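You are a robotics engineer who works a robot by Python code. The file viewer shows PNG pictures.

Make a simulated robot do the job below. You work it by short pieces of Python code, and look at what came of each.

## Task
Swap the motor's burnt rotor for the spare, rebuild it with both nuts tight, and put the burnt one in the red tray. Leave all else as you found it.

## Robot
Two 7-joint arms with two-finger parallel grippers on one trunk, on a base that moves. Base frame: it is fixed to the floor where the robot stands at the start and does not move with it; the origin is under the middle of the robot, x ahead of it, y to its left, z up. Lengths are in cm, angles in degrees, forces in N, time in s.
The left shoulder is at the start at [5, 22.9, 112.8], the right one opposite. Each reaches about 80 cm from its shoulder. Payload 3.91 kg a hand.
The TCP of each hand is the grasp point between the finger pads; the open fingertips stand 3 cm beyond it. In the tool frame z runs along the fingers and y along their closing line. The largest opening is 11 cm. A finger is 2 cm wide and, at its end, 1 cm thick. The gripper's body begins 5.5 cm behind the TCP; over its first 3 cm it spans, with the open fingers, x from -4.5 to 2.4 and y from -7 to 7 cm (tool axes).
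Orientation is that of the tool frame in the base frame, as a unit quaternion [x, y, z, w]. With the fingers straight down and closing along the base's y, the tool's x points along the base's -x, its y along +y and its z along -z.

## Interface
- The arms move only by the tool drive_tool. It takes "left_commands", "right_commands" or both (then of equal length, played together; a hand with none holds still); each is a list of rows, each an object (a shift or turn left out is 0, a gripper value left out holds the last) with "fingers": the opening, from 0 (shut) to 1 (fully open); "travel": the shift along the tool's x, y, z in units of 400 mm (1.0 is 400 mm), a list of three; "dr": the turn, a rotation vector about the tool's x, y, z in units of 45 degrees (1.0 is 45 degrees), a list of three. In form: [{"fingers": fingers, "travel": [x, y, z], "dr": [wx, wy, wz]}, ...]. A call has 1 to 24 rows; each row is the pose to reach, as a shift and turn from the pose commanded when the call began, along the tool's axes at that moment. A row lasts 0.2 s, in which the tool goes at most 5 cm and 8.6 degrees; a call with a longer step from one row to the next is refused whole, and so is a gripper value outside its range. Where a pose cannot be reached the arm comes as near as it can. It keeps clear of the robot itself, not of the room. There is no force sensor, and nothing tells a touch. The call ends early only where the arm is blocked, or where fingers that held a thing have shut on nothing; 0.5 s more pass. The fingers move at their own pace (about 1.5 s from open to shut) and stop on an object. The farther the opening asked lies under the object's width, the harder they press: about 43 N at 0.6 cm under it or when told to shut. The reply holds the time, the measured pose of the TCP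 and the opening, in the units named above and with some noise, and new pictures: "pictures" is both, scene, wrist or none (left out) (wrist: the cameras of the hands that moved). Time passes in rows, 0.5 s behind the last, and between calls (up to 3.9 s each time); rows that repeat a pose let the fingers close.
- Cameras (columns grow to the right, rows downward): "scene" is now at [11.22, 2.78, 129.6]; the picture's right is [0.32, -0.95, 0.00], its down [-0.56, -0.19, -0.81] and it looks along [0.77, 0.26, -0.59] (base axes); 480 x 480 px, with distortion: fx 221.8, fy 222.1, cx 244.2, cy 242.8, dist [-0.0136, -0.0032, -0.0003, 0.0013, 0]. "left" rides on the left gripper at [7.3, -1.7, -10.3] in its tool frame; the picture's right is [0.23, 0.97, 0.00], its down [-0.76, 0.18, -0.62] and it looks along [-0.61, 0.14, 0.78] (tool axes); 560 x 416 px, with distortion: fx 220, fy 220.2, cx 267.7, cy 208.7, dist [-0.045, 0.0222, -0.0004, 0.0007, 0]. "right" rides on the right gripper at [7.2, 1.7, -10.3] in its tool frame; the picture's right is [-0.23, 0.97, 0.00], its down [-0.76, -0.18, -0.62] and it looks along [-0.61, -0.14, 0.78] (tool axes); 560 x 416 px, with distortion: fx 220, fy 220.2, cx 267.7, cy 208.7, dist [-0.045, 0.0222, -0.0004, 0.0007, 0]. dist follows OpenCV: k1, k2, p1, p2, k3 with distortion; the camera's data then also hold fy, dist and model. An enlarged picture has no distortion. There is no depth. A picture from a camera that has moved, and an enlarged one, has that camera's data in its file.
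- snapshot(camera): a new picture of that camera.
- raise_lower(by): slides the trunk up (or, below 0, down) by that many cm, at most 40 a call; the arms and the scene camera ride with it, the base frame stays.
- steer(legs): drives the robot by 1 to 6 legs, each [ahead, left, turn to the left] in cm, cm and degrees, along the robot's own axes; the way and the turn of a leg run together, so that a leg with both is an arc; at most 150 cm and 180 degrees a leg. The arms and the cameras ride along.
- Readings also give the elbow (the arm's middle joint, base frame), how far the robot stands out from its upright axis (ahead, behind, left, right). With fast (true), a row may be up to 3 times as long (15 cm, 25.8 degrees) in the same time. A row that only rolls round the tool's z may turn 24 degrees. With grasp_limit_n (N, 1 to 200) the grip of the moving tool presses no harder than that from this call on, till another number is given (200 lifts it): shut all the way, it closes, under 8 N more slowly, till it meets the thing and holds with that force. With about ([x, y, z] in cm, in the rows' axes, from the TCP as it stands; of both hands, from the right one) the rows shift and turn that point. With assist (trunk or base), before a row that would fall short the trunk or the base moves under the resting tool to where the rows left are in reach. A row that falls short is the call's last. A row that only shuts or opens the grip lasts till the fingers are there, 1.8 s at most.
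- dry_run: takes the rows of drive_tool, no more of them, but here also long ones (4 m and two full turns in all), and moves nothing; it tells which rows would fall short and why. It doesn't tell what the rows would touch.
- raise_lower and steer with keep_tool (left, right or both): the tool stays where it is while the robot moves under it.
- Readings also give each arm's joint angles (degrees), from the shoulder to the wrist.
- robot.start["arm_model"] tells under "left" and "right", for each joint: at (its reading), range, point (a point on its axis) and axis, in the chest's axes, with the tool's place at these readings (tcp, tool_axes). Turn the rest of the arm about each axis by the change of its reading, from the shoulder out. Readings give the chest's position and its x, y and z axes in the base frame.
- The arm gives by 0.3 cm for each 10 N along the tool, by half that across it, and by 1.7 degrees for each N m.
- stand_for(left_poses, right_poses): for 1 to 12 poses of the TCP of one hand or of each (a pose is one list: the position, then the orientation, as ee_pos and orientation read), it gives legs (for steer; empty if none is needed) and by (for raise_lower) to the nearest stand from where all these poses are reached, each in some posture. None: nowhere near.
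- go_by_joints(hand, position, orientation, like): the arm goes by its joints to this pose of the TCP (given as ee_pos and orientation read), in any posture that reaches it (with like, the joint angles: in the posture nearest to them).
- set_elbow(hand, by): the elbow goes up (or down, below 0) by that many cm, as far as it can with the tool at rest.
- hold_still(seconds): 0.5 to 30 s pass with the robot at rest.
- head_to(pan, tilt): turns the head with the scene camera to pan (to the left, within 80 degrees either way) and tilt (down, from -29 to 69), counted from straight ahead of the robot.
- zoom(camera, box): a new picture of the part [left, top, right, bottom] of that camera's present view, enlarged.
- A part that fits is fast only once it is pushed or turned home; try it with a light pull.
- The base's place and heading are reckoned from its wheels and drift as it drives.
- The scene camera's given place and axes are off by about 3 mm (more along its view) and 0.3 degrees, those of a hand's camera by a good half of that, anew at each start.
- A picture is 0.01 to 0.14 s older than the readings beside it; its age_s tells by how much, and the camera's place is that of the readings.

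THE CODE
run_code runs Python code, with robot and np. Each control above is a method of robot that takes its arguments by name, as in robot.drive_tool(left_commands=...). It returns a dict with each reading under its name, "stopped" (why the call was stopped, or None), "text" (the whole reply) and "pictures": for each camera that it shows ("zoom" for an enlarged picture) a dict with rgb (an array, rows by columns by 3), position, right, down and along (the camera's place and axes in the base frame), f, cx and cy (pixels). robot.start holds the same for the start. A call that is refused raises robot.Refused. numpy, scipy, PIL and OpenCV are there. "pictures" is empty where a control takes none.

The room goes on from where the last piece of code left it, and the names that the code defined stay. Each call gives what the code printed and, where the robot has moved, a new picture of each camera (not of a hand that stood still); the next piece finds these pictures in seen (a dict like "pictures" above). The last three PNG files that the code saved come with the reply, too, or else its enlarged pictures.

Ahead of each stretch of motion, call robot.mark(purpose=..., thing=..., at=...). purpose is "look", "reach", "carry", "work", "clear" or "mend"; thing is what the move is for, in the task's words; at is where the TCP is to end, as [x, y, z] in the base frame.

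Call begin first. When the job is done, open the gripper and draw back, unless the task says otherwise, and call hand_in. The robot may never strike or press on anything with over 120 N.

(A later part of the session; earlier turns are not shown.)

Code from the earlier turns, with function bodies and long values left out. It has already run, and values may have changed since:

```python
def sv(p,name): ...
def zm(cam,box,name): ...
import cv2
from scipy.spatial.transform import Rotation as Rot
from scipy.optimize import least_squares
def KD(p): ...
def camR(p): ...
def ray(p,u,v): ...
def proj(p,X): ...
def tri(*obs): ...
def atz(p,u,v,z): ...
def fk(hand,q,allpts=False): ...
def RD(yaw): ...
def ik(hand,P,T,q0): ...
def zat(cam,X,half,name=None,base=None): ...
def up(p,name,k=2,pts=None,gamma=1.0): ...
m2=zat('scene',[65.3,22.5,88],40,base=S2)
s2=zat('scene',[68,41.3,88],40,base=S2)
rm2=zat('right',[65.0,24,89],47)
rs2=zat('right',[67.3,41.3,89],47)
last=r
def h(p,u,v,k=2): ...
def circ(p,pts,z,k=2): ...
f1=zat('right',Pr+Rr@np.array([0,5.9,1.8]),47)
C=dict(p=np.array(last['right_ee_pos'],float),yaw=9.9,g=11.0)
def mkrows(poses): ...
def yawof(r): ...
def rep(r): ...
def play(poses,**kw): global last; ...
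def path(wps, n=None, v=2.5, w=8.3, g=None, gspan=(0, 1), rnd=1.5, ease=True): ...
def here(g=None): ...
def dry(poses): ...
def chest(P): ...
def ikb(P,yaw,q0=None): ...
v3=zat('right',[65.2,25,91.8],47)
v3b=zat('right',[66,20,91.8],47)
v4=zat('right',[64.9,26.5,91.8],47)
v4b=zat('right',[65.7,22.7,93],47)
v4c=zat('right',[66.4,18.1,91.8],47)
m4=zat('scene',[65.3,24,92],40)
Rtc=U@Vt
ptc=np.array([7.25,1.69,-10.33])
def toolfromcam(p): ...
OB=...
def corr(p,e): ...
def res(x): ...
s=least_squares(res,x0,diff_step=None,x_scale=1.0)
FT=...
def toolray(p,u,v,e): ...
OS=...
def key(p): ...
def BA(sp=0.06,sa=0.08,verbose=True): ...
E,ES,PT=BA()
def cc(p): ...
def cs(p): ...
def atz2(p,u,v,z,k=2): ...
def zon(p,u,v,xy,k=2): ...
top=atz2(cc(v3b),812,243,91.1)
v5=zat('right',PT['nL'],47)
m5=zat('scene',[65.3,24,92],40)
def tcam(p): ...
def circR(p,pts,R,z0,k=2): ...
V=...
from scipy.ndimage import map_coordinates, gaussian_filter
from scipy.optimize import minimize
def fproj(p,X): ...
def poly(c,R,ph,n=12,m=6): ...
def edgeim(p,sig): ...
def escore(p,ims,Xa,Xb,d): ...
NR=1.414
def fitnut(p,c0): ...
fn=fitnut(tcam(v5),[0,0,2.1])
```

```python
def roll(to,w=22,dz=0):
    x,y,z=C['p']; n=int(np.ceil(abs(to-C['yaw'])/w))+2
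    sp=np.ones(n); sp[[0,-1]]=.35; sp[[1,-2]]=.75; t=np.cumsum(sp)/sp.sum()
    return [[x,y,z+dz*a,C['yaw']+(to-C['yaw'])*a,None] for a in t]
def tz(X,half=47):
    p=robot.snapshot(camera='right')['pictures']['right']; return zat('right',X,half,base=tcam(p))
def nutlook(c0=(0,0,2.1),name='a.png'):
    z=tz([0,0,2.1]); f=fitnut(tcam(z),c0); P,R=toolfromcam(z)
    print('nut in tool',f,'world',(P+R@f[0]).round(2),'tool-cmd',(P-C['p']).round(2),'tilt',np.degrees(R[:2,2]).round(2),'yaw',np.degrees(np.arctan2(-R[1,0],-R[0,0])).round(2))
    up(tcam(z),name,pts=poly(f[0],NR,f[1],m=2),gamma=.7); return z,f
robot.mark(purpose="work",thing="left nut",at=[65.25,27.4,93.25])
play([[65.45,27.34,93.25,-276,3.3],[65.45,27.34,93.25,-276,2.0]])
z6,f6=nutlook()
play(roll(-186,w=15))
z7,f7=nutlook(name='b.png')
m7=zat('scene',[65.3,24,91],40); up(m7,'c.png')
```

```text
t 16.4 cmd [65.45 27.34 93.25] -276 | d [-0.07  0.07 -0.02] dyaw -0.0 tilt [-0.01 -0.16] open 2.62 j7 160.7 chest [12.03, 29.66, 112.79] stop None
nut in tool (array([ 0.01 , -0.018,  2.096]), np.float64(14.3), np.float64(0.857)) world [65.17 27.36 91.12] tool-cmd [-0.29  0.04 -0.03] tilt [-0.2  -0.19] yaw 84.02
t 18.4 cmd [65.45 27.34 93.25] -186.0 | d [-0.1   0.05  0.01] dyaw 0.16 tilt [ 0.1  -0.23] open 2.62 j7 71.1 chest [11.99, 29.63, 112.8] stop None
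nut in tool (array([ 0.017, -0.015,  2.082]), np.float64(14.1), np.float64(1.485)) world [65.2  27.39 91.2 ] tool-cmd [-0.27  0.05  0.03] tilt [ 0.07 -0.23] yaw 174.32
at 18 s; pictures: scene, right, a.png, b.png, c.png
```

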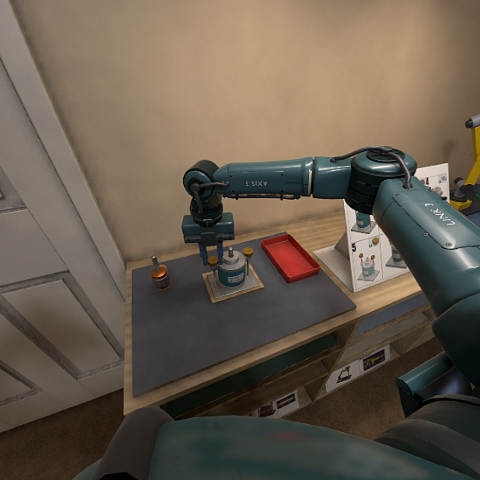

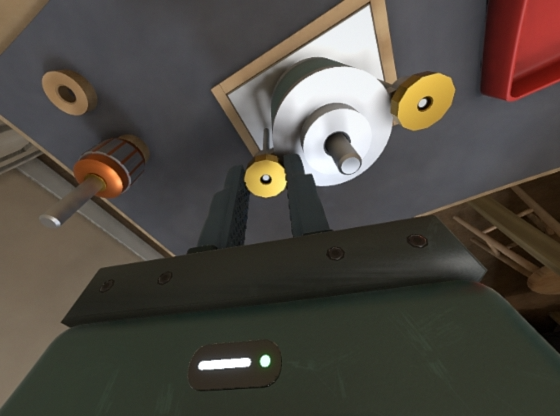

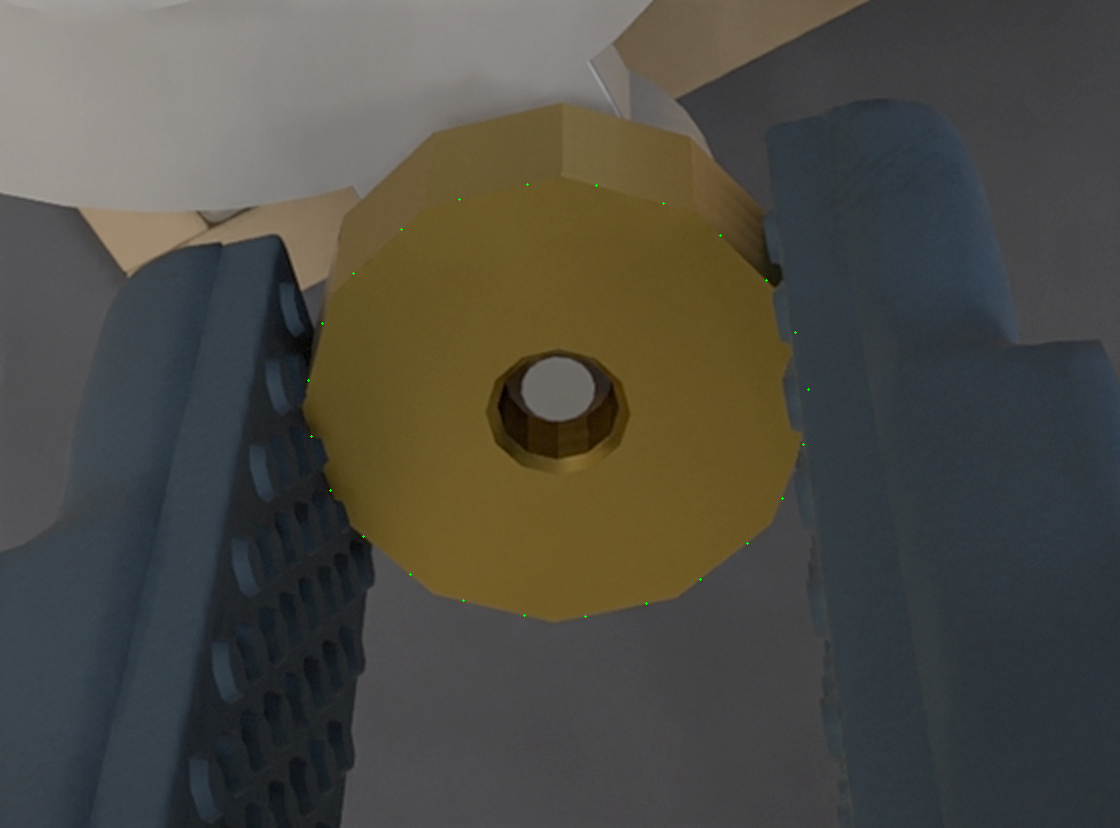

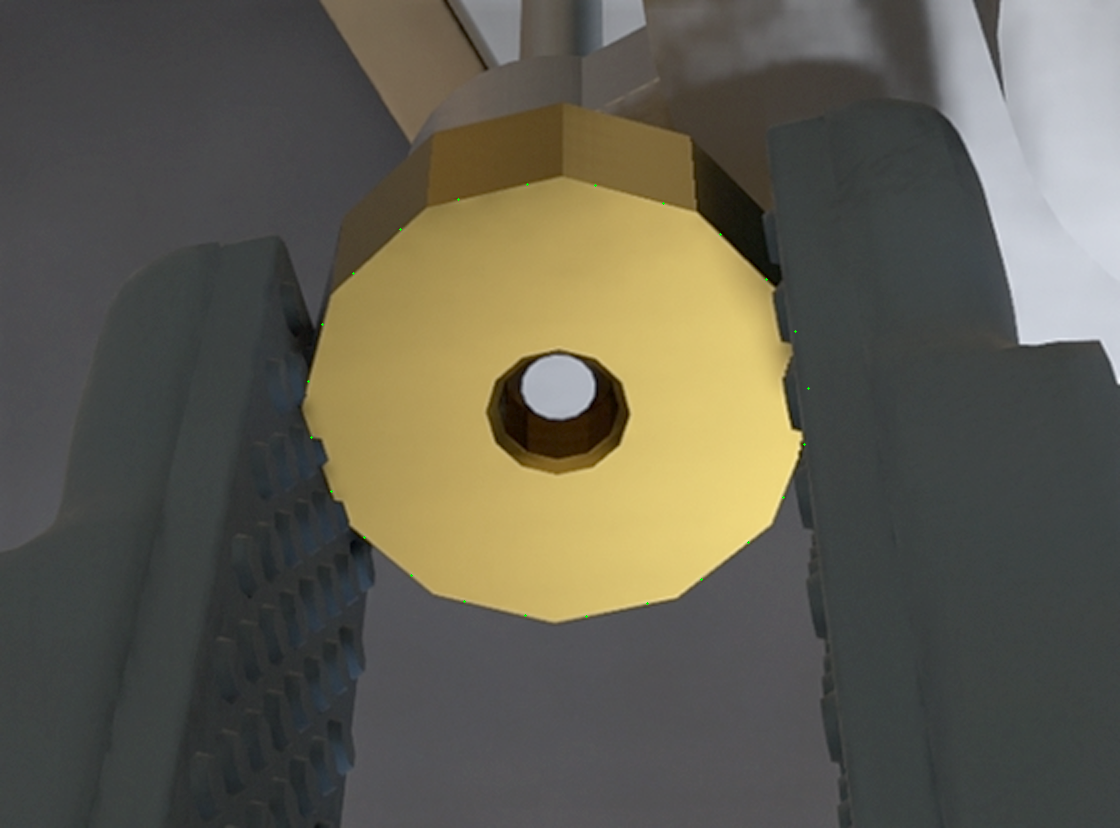

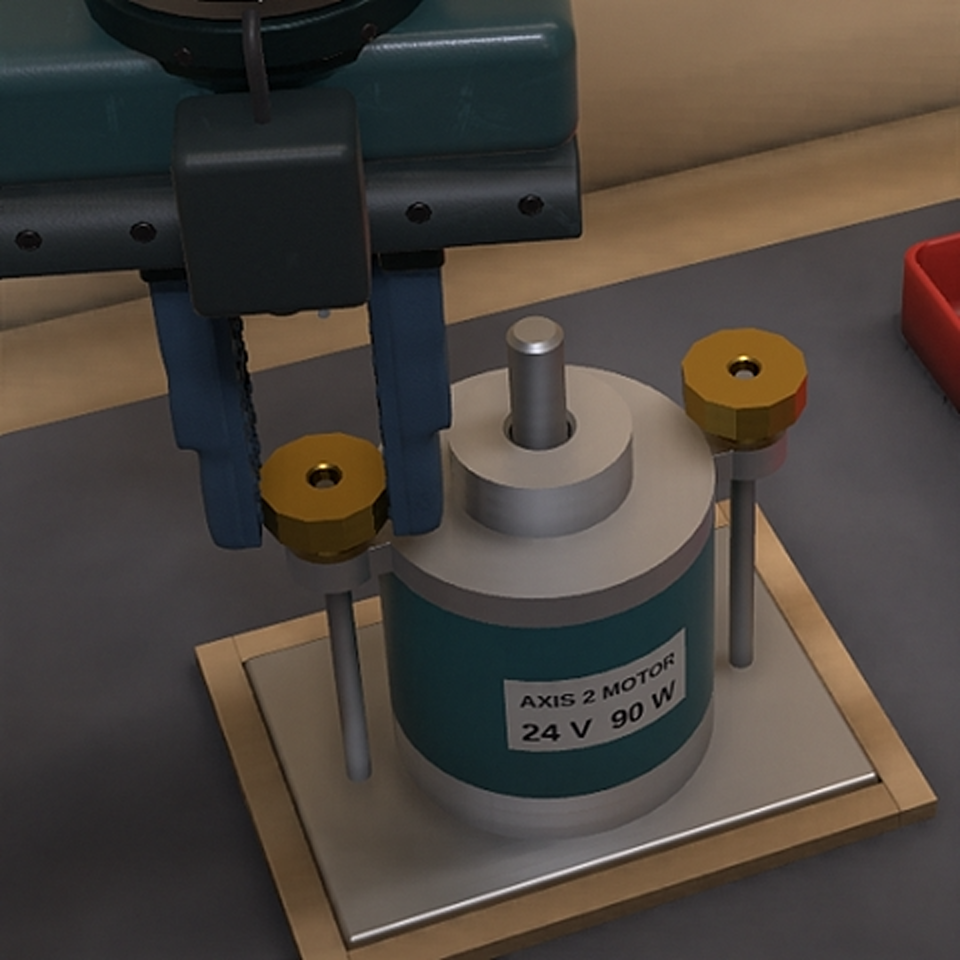

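```python
sp7=zat('right',[68,41.8,91.5],47); up(sp7,'b.png')
def studpos(z,guess=None):
    # the stud's grey end inside the brass nut
    im=np.asarray(z['rgb']).astype(float); t=tcam(z); u,v=fproj(t,np.array([[0,0,2.3]]))[0] if guess is None else guess
    yy,xx=np.mgrid[:im.shape[0],:im.shape[1]]; m=np.hypot(xx-u,yy-v)<45
    b=gaussian_filter(im[...,2],.8); th=.6*b[m].max(); k=m&(b>th)
    return round(xx[k].mean(),1),round(yy[k].mean(),1),int(yy[k].max()),int(k.sum())
print(studpos(z6),studpos(z7))
try:
    play(roll(54,w=21,dz=0.15))
except robot.Refused as e:
    print('refused',e); play([[*(C['p']+[0,0,.15]),C['yaw'],None]]+[[q[0],q[1],q[2]+.15,q[3],None] for q in roll(54,w=21)])
print(last['right_joint angles'])
z8,f8=nutlook(); print(studpos(z8))
m8=zat('scene',[65.3,24,91],40); up(m8,'c.png')
```

```text
(np.float64(278.6), np.float64(194.1), 209, 894) (np.float64(278.8), np.float64(193.0), 208, 889)
t 21.5 cmd [65.45 27.34 93.4 ] 54.0 | d [-0.1   0.05 -0.05] dyaw -0.15 tilt [0.05 0.15] open 2.62 j7 -168.3 chest [12.04, 29.66, 112.86] stop None
[92.7, 26.7, -94.7, 82.6, -87.3, 86.7, -168.3]
nut in tool (array([-0.022, -0.027,  2.143]), np.float64(13.7), np.float64(0.891)) world [65.38 27.51 91.24] tool-cmd [-0.11  0.16 -0.02] tilt [0.15 0.23] yaw 53.87
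(np.float64(278.8), np.float64(190.7), 205, 819)
at 21 s; pictures: scene, right, b.png, a.png, c.png
```

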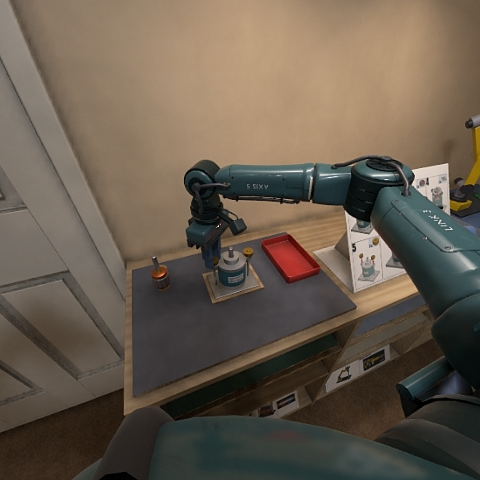

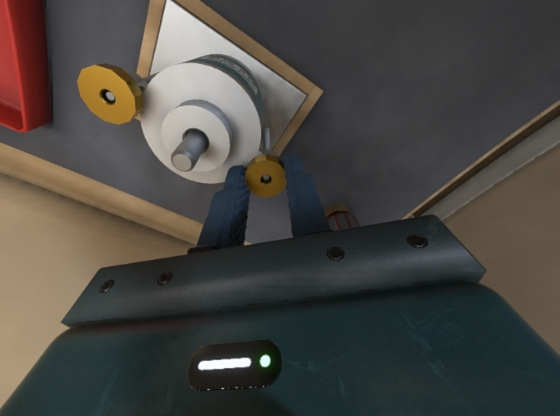

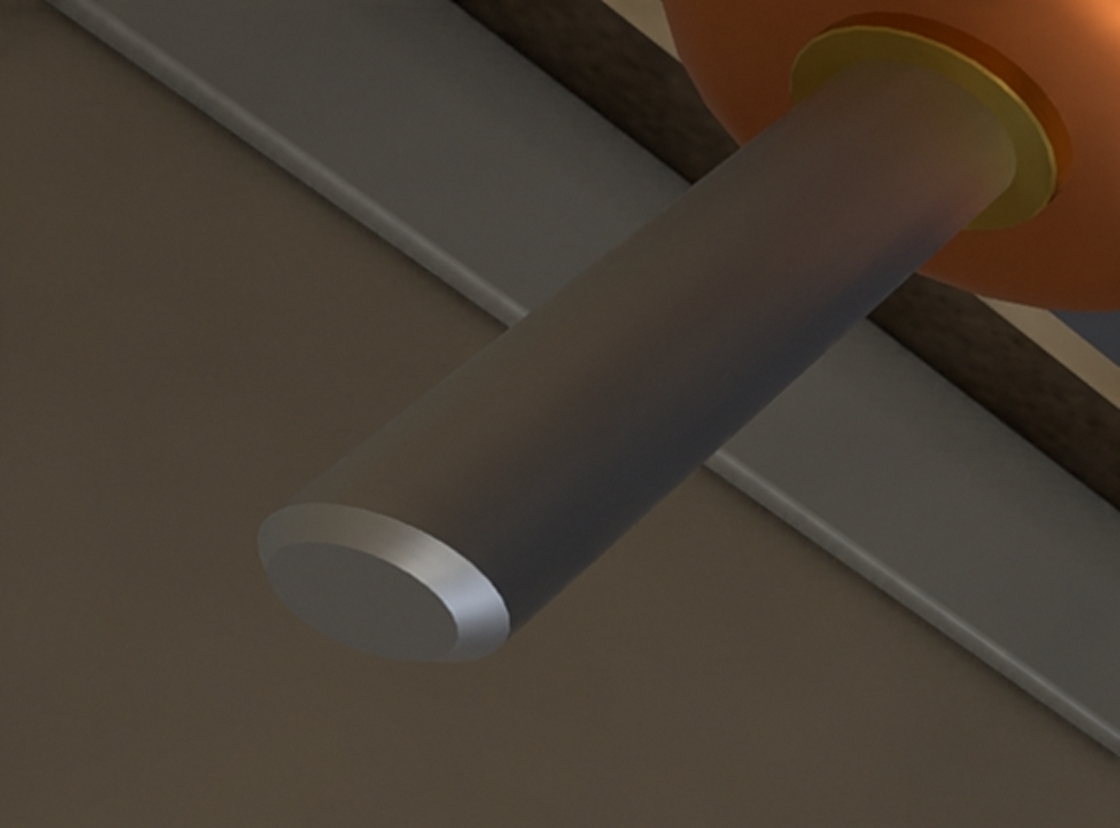

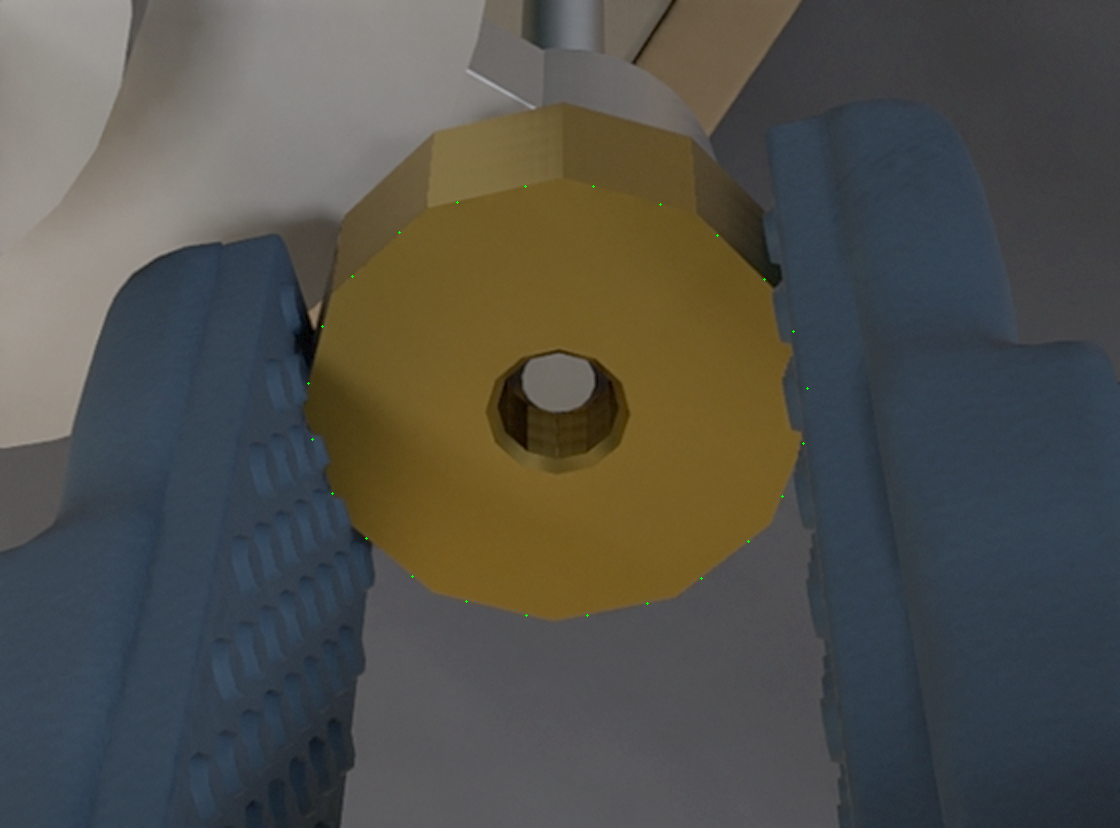

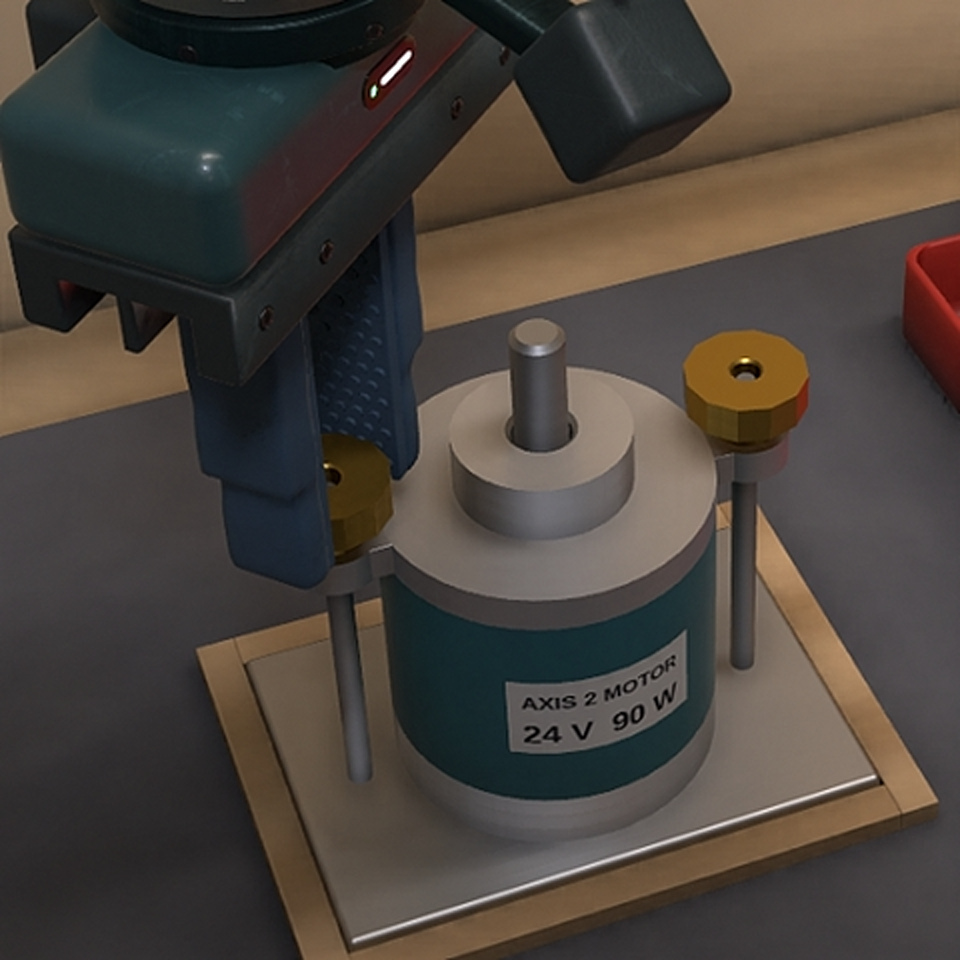

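```python
def rewind(to,z,lift=1.15,g=3.7,gs=2.0,xy=None):
    x,y,z0=C['p']; y0=C['yaw']; sg=np.sign(to-y0)
    rows=[[x,y,z0,y0,g],[x,y,z0+lift*.7,y0+sg*2,None],[x,y,z0+lift,y0+sg*10,None]]
    a,b=y0+sg*10,to-sg*10; n=int(np.ceil(abs(b-a)/22))
    rows+=[[x,y,z0+lift,a+(b-a)*(i+1)/n,None] for i in range(n)]
    if xy is not None: x,y=xy
    rows+=[[x,y,z+lift*.7,to-sg*2,None],[x,y,z+lift*.2,to,None],[x,y,z,to,None],[x,y,z,to,gs]]
    return play(rows)
def camz(): 
    p=robot.snapshot(camera='right')['pictures']['right']; return toolfromcam(p)[0]
def refnut(X):
    # the other nut as a fixed landmark: gives the tool's true place
    z=zat('right',X,47); f=fitnut(cc(z),X); P,R=toolfromcam(z); return (P+np.array(X)-f[0]).round(2),f[2]
NRp=np.array([66.82,17.9,91.14])
m8s=m8
rewind(-276,93.36)
z9,f9=nutlook(name='b.png')
play(roll(54,w=21,dz=0.3))
z10,f10=nutlook(); print(studpos(z9),studpos(z10))
m10=zat('scene',[65.3,24,91],40); up(m10,'c.png')
```

```text
t 27.3 cmd [65.45 27.34 93.36] -276 | d [-0.08 -0.06  0.14] dyaw 0.16 tilt [-0.32  0.18] open 2.61 j7 160.2 chest [12.03, 29.53, 112.69] stop None
nut in tool (array([-0.037, -0.023,  2.264]), np.float64(13.8), np.float64(0.885)) world [65.19 27.48 91.25] tool-cmd [-0.27  0.11  0.15] tilt [-0.28  0.1 ] yaw 84.08
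t 31.5 cmd [65.45 27.34 93.66] 54.0 | d [-0.08  0.01 -0.04] dyaw 0.16 tilt [0.05 0.15] open 2.6 j7 -168.6 chest [11.97, 29.66, 112.71] stop None
nut in tool (array([-0.043, -0.026,  2.279]), np.float64(14.1), np.float64(0.876)) world [65.31 27.42 91.43] tool-cmd [-0.19  0.07  0.05] tilt [ 0.11 -0.02] yaw 54.09
(np.float64(279.3), np.float64(186.3), 201, 820) (np.float64(279.3), np.float64(183.9), 196, 681)
at 31 s; pictures: scene, b.png, a.png, c.png
```

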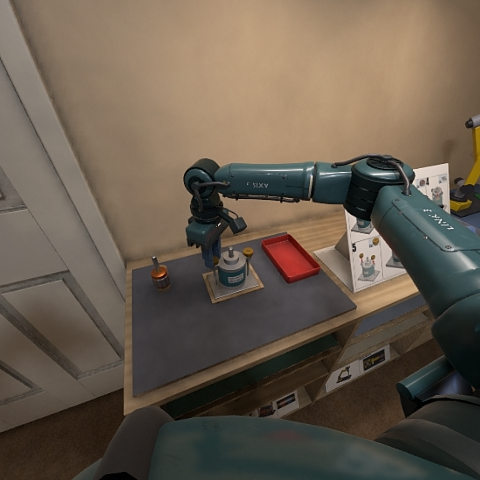

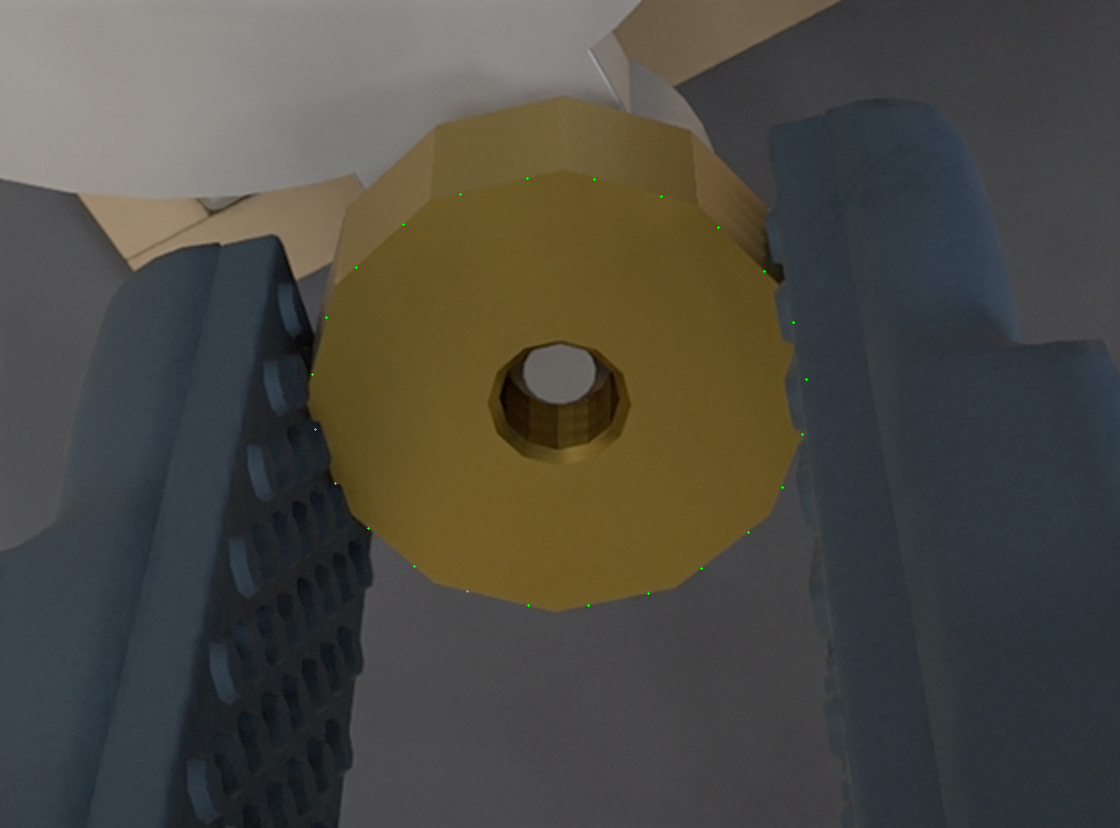

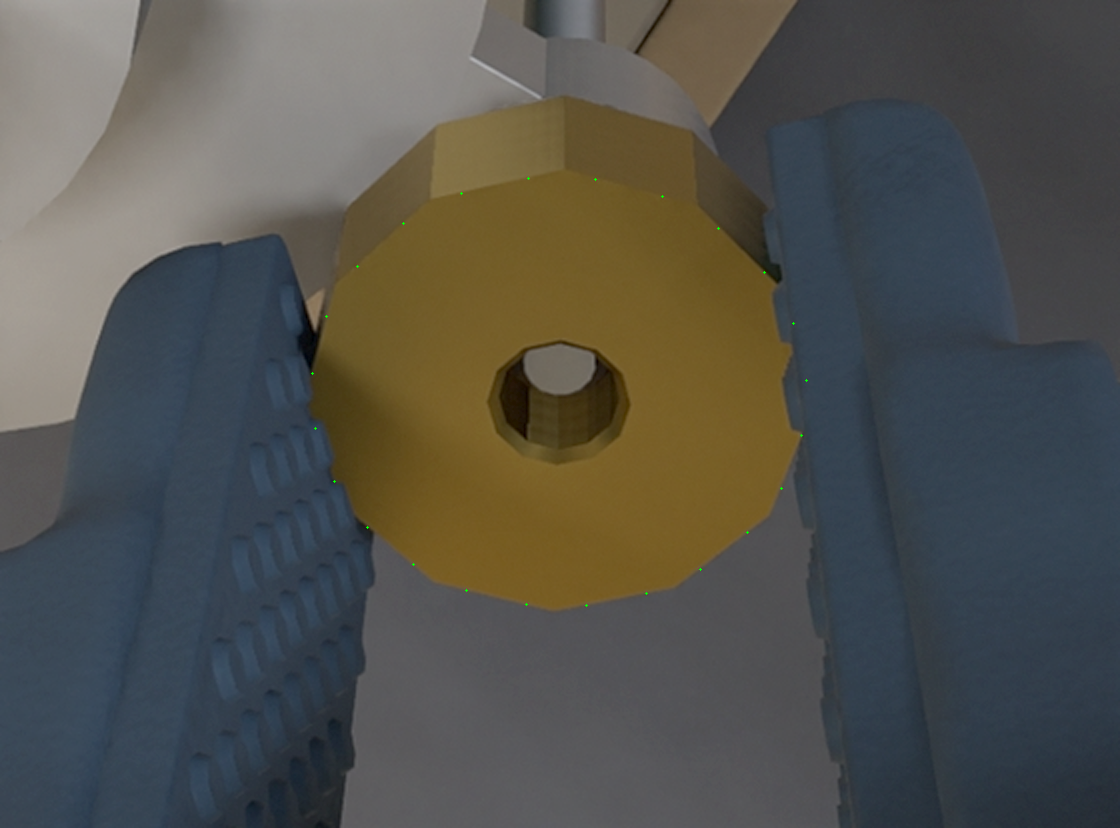

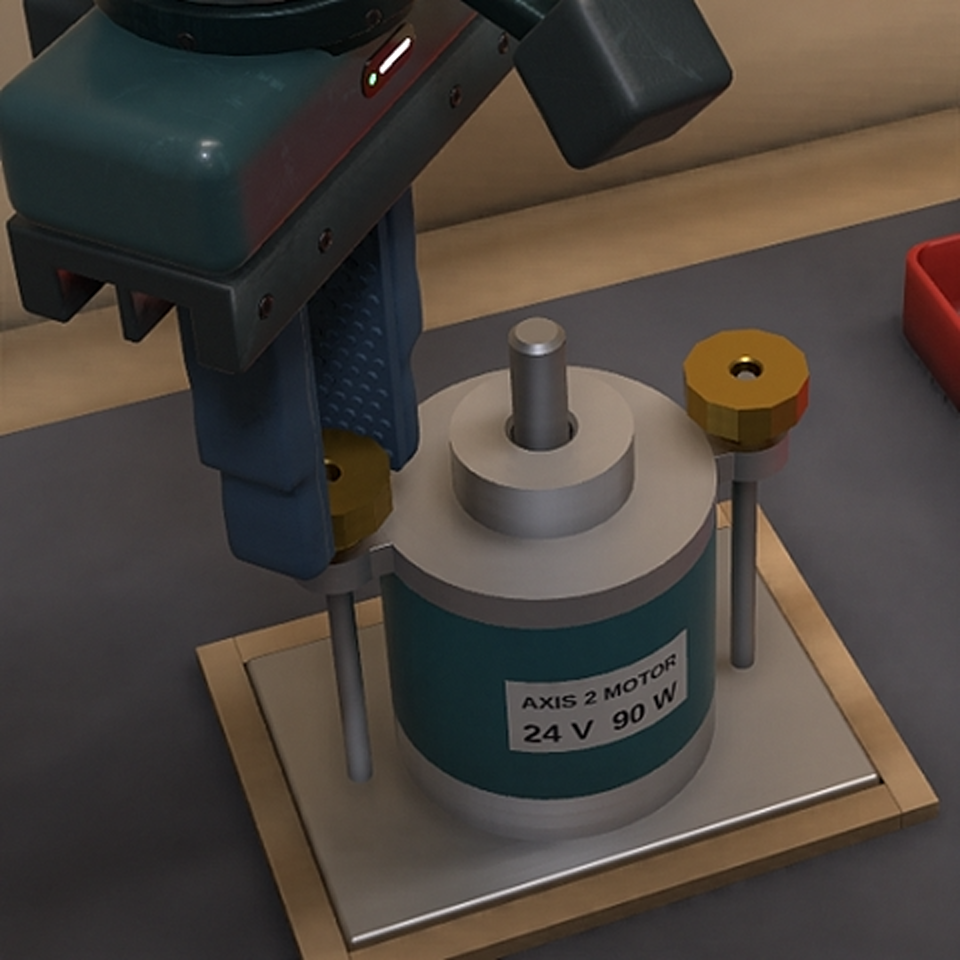

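```python
def lmshift(za_,zb_,box=(225,5,300,40)):
    # how far the cap's lug moved up the hand picture (px), about 36 px per cm of rise
    a=cv2.cvtColor(np.asarray(za_['rgb']).astype(np.uint8),cv2.COLOR_RGB2GRAY); b=cv2.cvtColor(np.asarray(zb_['rgb']).astype(np.uint8),cv2.COLOR_RGB2GRAY)
    t=b[box[1]:box[3],box[0]:box[2]]; m=cv2.matchTemplate(a[:110,box[0]-12:box[2]+12],t,cv2.TM_CCOEFF_NORMED); _,s,_,l=cv2.minMaxLoc(m)
    return l[1]-box[1],round(s,2)
print(lmshift(z8,z10))
pa=refnut(NRp); print(pa)
play([[*(C['p']+[0,0,.2]),C['yaw'],None]])
z11,f11=nutlook(); print(studpos(z11),lmshift(z10,z11),refnut(NRp))
m11=zat('scene',[65.3,24,91],40); up(m11,'c.png')
```

```text
(6, 0.98)
(array([65.19, 27.41, 93.55]), np.float64(1.026))
t 31.8 cmd [65.45 27.34 93.86] 54.0 | d [-0.08  0.01 -0.24] dyaw 0.16 tilt [0.05 0.15] open 2.6 j7 -168.6 chest [12.0, 29.66, 112.71] stop None
nut in tool (array([-0.044, -0.026,  2.279]), np.float64(13.9), np.float64(0.881)) world [65.31 27.43 91.44] tool-cmd [-0.19  0.07 -0.14] tilt [ 0.1  -0.03] yaw 54.09
(np.float64(279.2), np.float64(183.9), 196, 683) (0, 1.0) (array([65.19, 27.41, 93.55]), np.float64(1.031))
at 32 s; pictures: scene, a.png, c.png
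```

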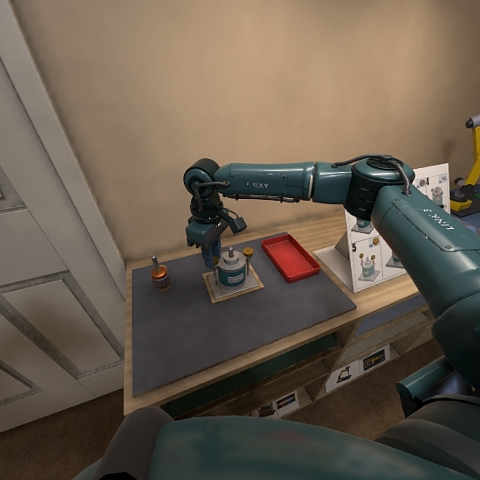

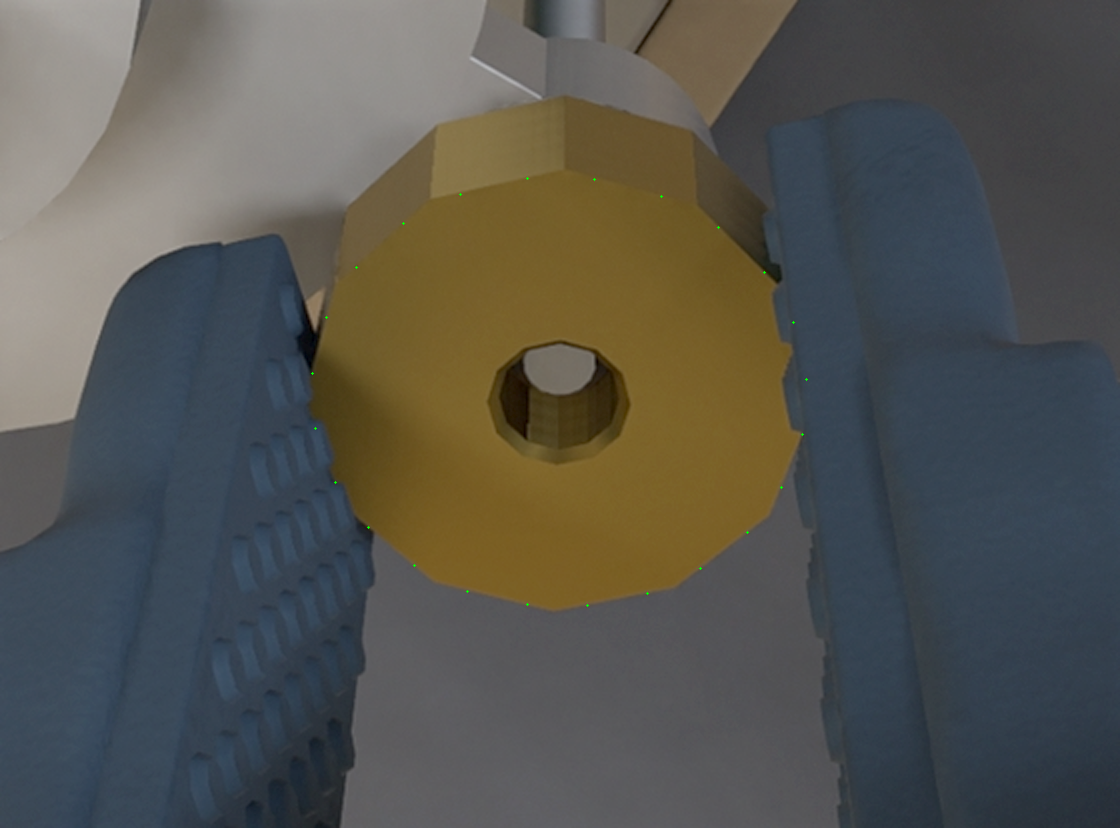

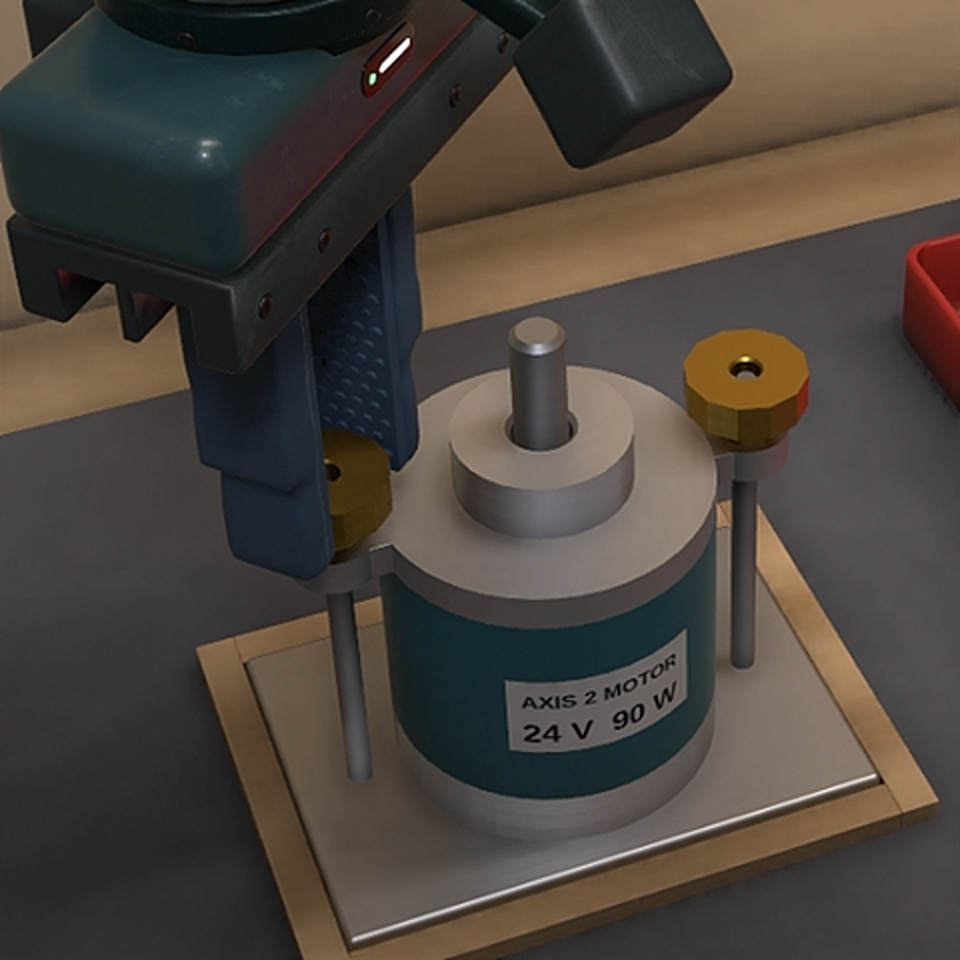

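```python
pa=refnut(NRp); print(pa)
if pa[0][2]<93.62:
    rewind(-276,93.36,lift=.9)
    z12,f12=nutlook(name='b.png'); a=camz()
    play(roll(54,w=21,dz=0.5))
    z13,f13=nutlook(); print(studpos(z12),studpos(z13),camz()-a,refnut(NRp))
    m13=zat('scene',[65.3,24,91],40); up(m13,'c.png')
```

```text
(array([65.19, 27.41, 93.55]), np.float64(1.032))
t 37.3 cmd [65.45 27.34 93.36] -276 | d [-0.18  0.02  0.22] dyaw -0.16 tilt [-0.09 -0.08] open 2.64 j7 160.3 chest [11.95, 29.57, 112.63] stop None
nut in tool (array([-0.004, -0.022,  2.19 ]), np.float64(13.5), np.float64(0.886)) world [65.19 27.4  91.31] tool-cmd [-0.28  0.06  0.14] tilt [-0.15 -0.  ] yaw 83.9
t 41.3 cmd [65.45 27.34 93.86] 54.0 | d [-0.13 -0.08 -0.22] dyaw 0.26 tilt [-0.15  0.05] open 2.61 j7 -168.9 chest [12.08, 29.56, 112.7] stop None
nut in tool (array([-0.013, -0.024,  2.205]), np.float64(13.4), np.float64(0.878)) world [65.28 27.29 91.39] tool-cmd [-0.19 -0.06 -0.27] tilt [-0.17  0.21] yaw 54.34
(np.float64(278.8), np.float64(184.8), 197, 692) (np.float64(279.1), np.float64(182.8), 193, 526) [ 0.08494959 -0.11658003  0.08751503] (array([65.18, 27.42, 93.62]), np.float64(1.027))
at 41 s; pictures: scene, b.png, a.png, c.png
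```

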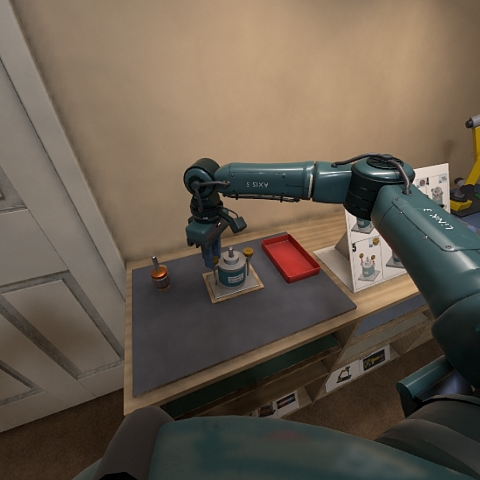

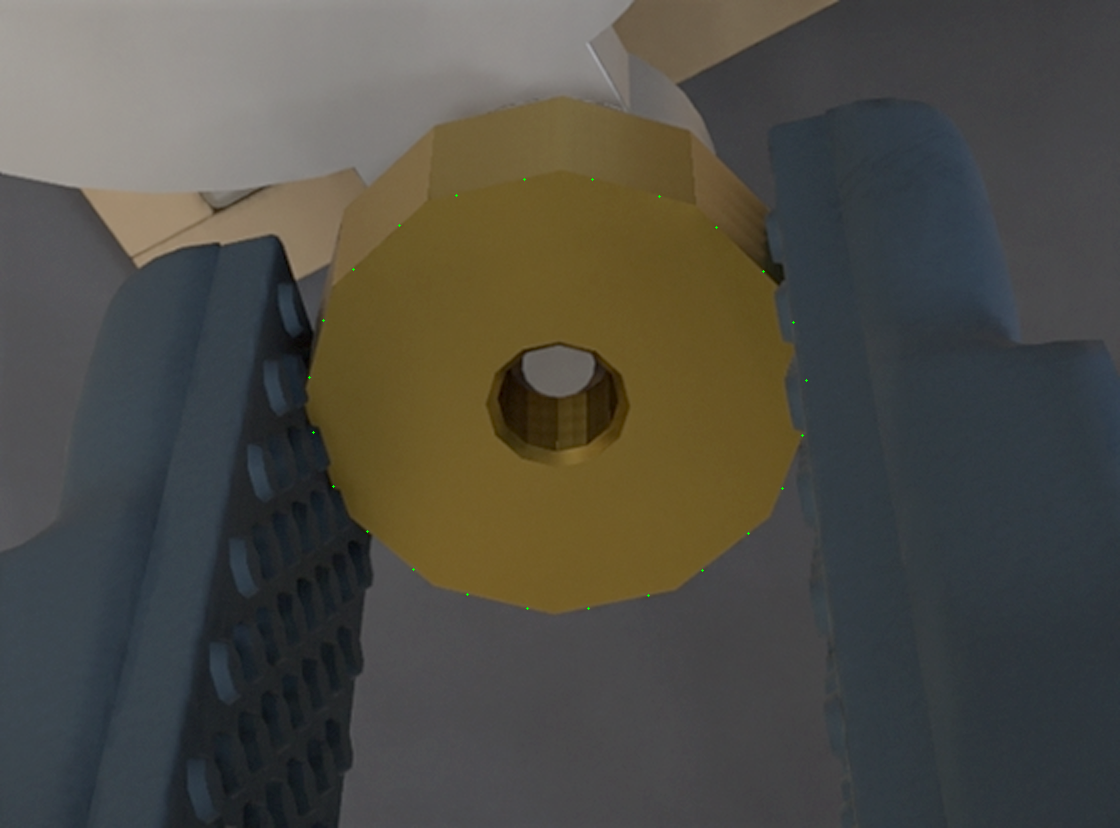

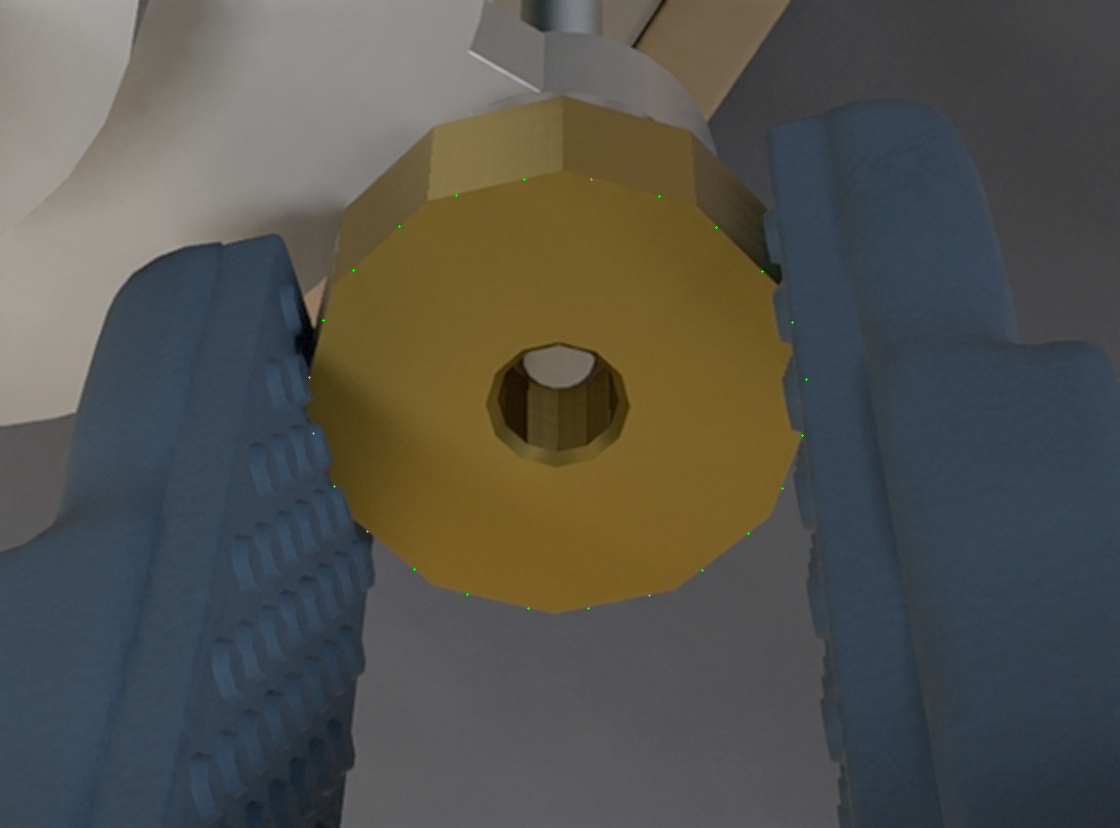

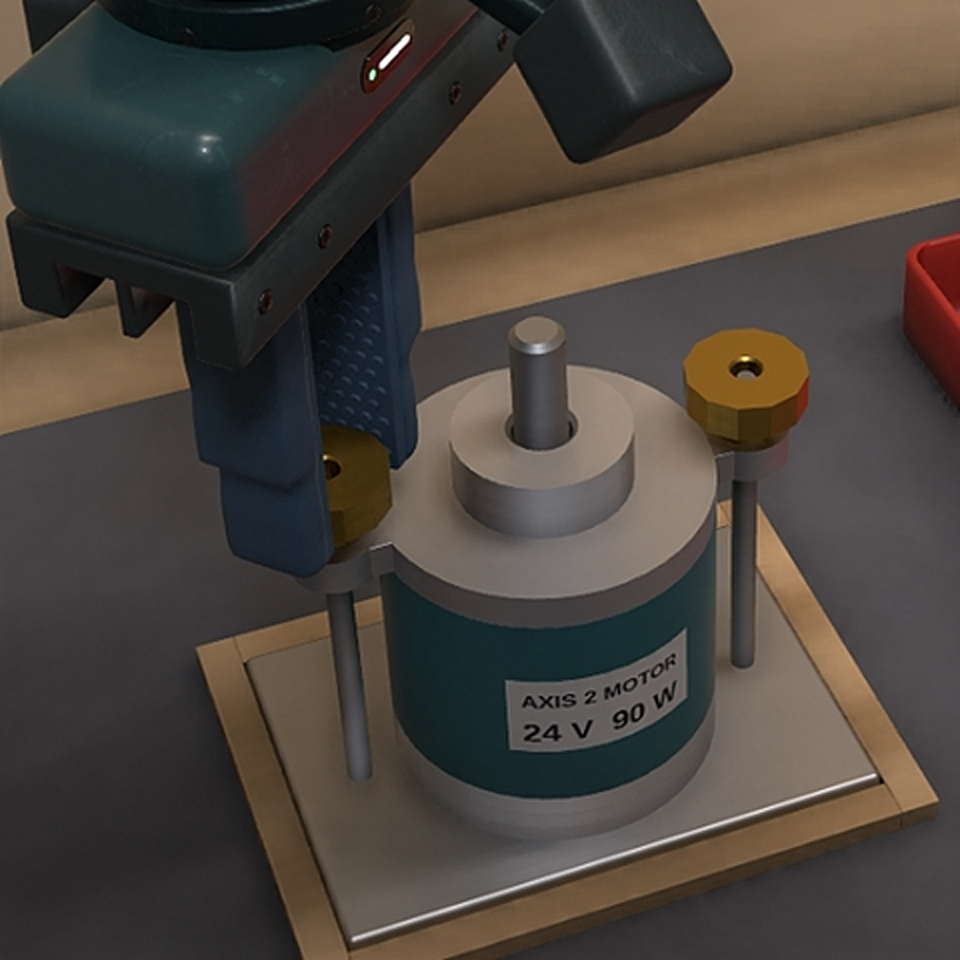

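```python
def rewind(to,z,zc=94.3,g=3.7,gs=2.0,xy=None):
    x,y,z0=C['p']; y0=C['yaw']; sg=np.sign(to-y0); zc=max(zc,z0,z)
    rows=[[x,y,z0,y0,g],[x,y,z0+(zc-z0)*.7,y0+sg*2,None],[x,y,zc,y0+sg*10,None]]
    a,b=y0+sg*10,to-sg*10; n=int(np.ceil(abs(b-a)/22.5))
    rows+=[[x,y,zc,a+(b-a)*(i+1)/n,None] for i in range(n)]
    if xy is not None: x,y=xy
    rows+=[[x,y,z+(zc-z)*.6,to-sg*2,None],[x,y,z,to,None],[x,y,z,to,gs]]
    return play(rows)
nL_strokes=3; zg=93.36
for i in range(3):
    zg+=0.09
    rewind(-276,zg); a=camz()
    assert 2.5<last['right_opening']<2.8
    play(roll(54,w=21,dz=0.5)); nL_strokes+=1
    z13,f13=nutlook(); pa=refnut(NRp); rise=(camz()-a)[2]
    print(nL_strokes,'rise',round(rise,2),pa,'lag',round(pa[0][2]-C['p'][2],2))
    if pa[0][2]-C['p'][2]>-0.13 or rise>0.28: break
m13=zat('scene',[65.3,24,91],40); up(m13,'c.png')
```

```text
t 46.8 cmd [65.45 27.34 93.45] -276 | d [-0.15 -0.04  0.19] dyaw -0.32 tilt [ 0.31 -0.18] open 2.62 j7 160.6 chest [12.02, 29.64, 112.75] stop None
t 50.8 cmd [65.45 27.34 93.95] 54.0 | d [-0.07  0.01 -0.16] dyaw 0.26 tilt [0.15 0.21] open 2.61 j7 -168.7 chest [12.07, 29.64, 112.8] stop None
nut in tool (array([-0.009, -0.028,  2.22 ]), np.float64(13.4), np.float64(0.886)) world [65.25 27.45 91.44] tool-cmd [-0.23  0.11 -0.29] tilt [0.1 0.2] yaw 54.17
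4 rise -0.0 (array([65.19, 27.44, 93.72]), np.float64(1.032)) lag -0.23
t 55.7 cmd [65.45 27.34 93.54] -276 | d [-0.16 -0.01  0.  ] dyaw 0.25 tilt [ 0.16 -0.01] open 2.63 j7 159.9 chest [12.01, 29.63, 112.73] stop None
t 59.7 cmd [65.45 27.34 94.04] 54.0 | d [-0.14  0.12  0.05] dyaw 0.1 tilt [ 0.05 -0.1 ] open 2.61 j7 -168.8 chest [12.03, 29.64, 112.75] stop None
nut in tool (array([ 0.031, -0.025,  2.099]), np.float64(14.0), np.float64(0.938)) world [65.27 27.42 92.05] tool-cmd [-0.18  0.12  0.11] tilt [-0.04 -0.08] yaw 54.15
5 rise 0.6 (array([65.18, 27.51, 94.11]), np.float64(1.05)) lag 0.07
at 60 s; pictures: scene, right, a.png, c.png
```

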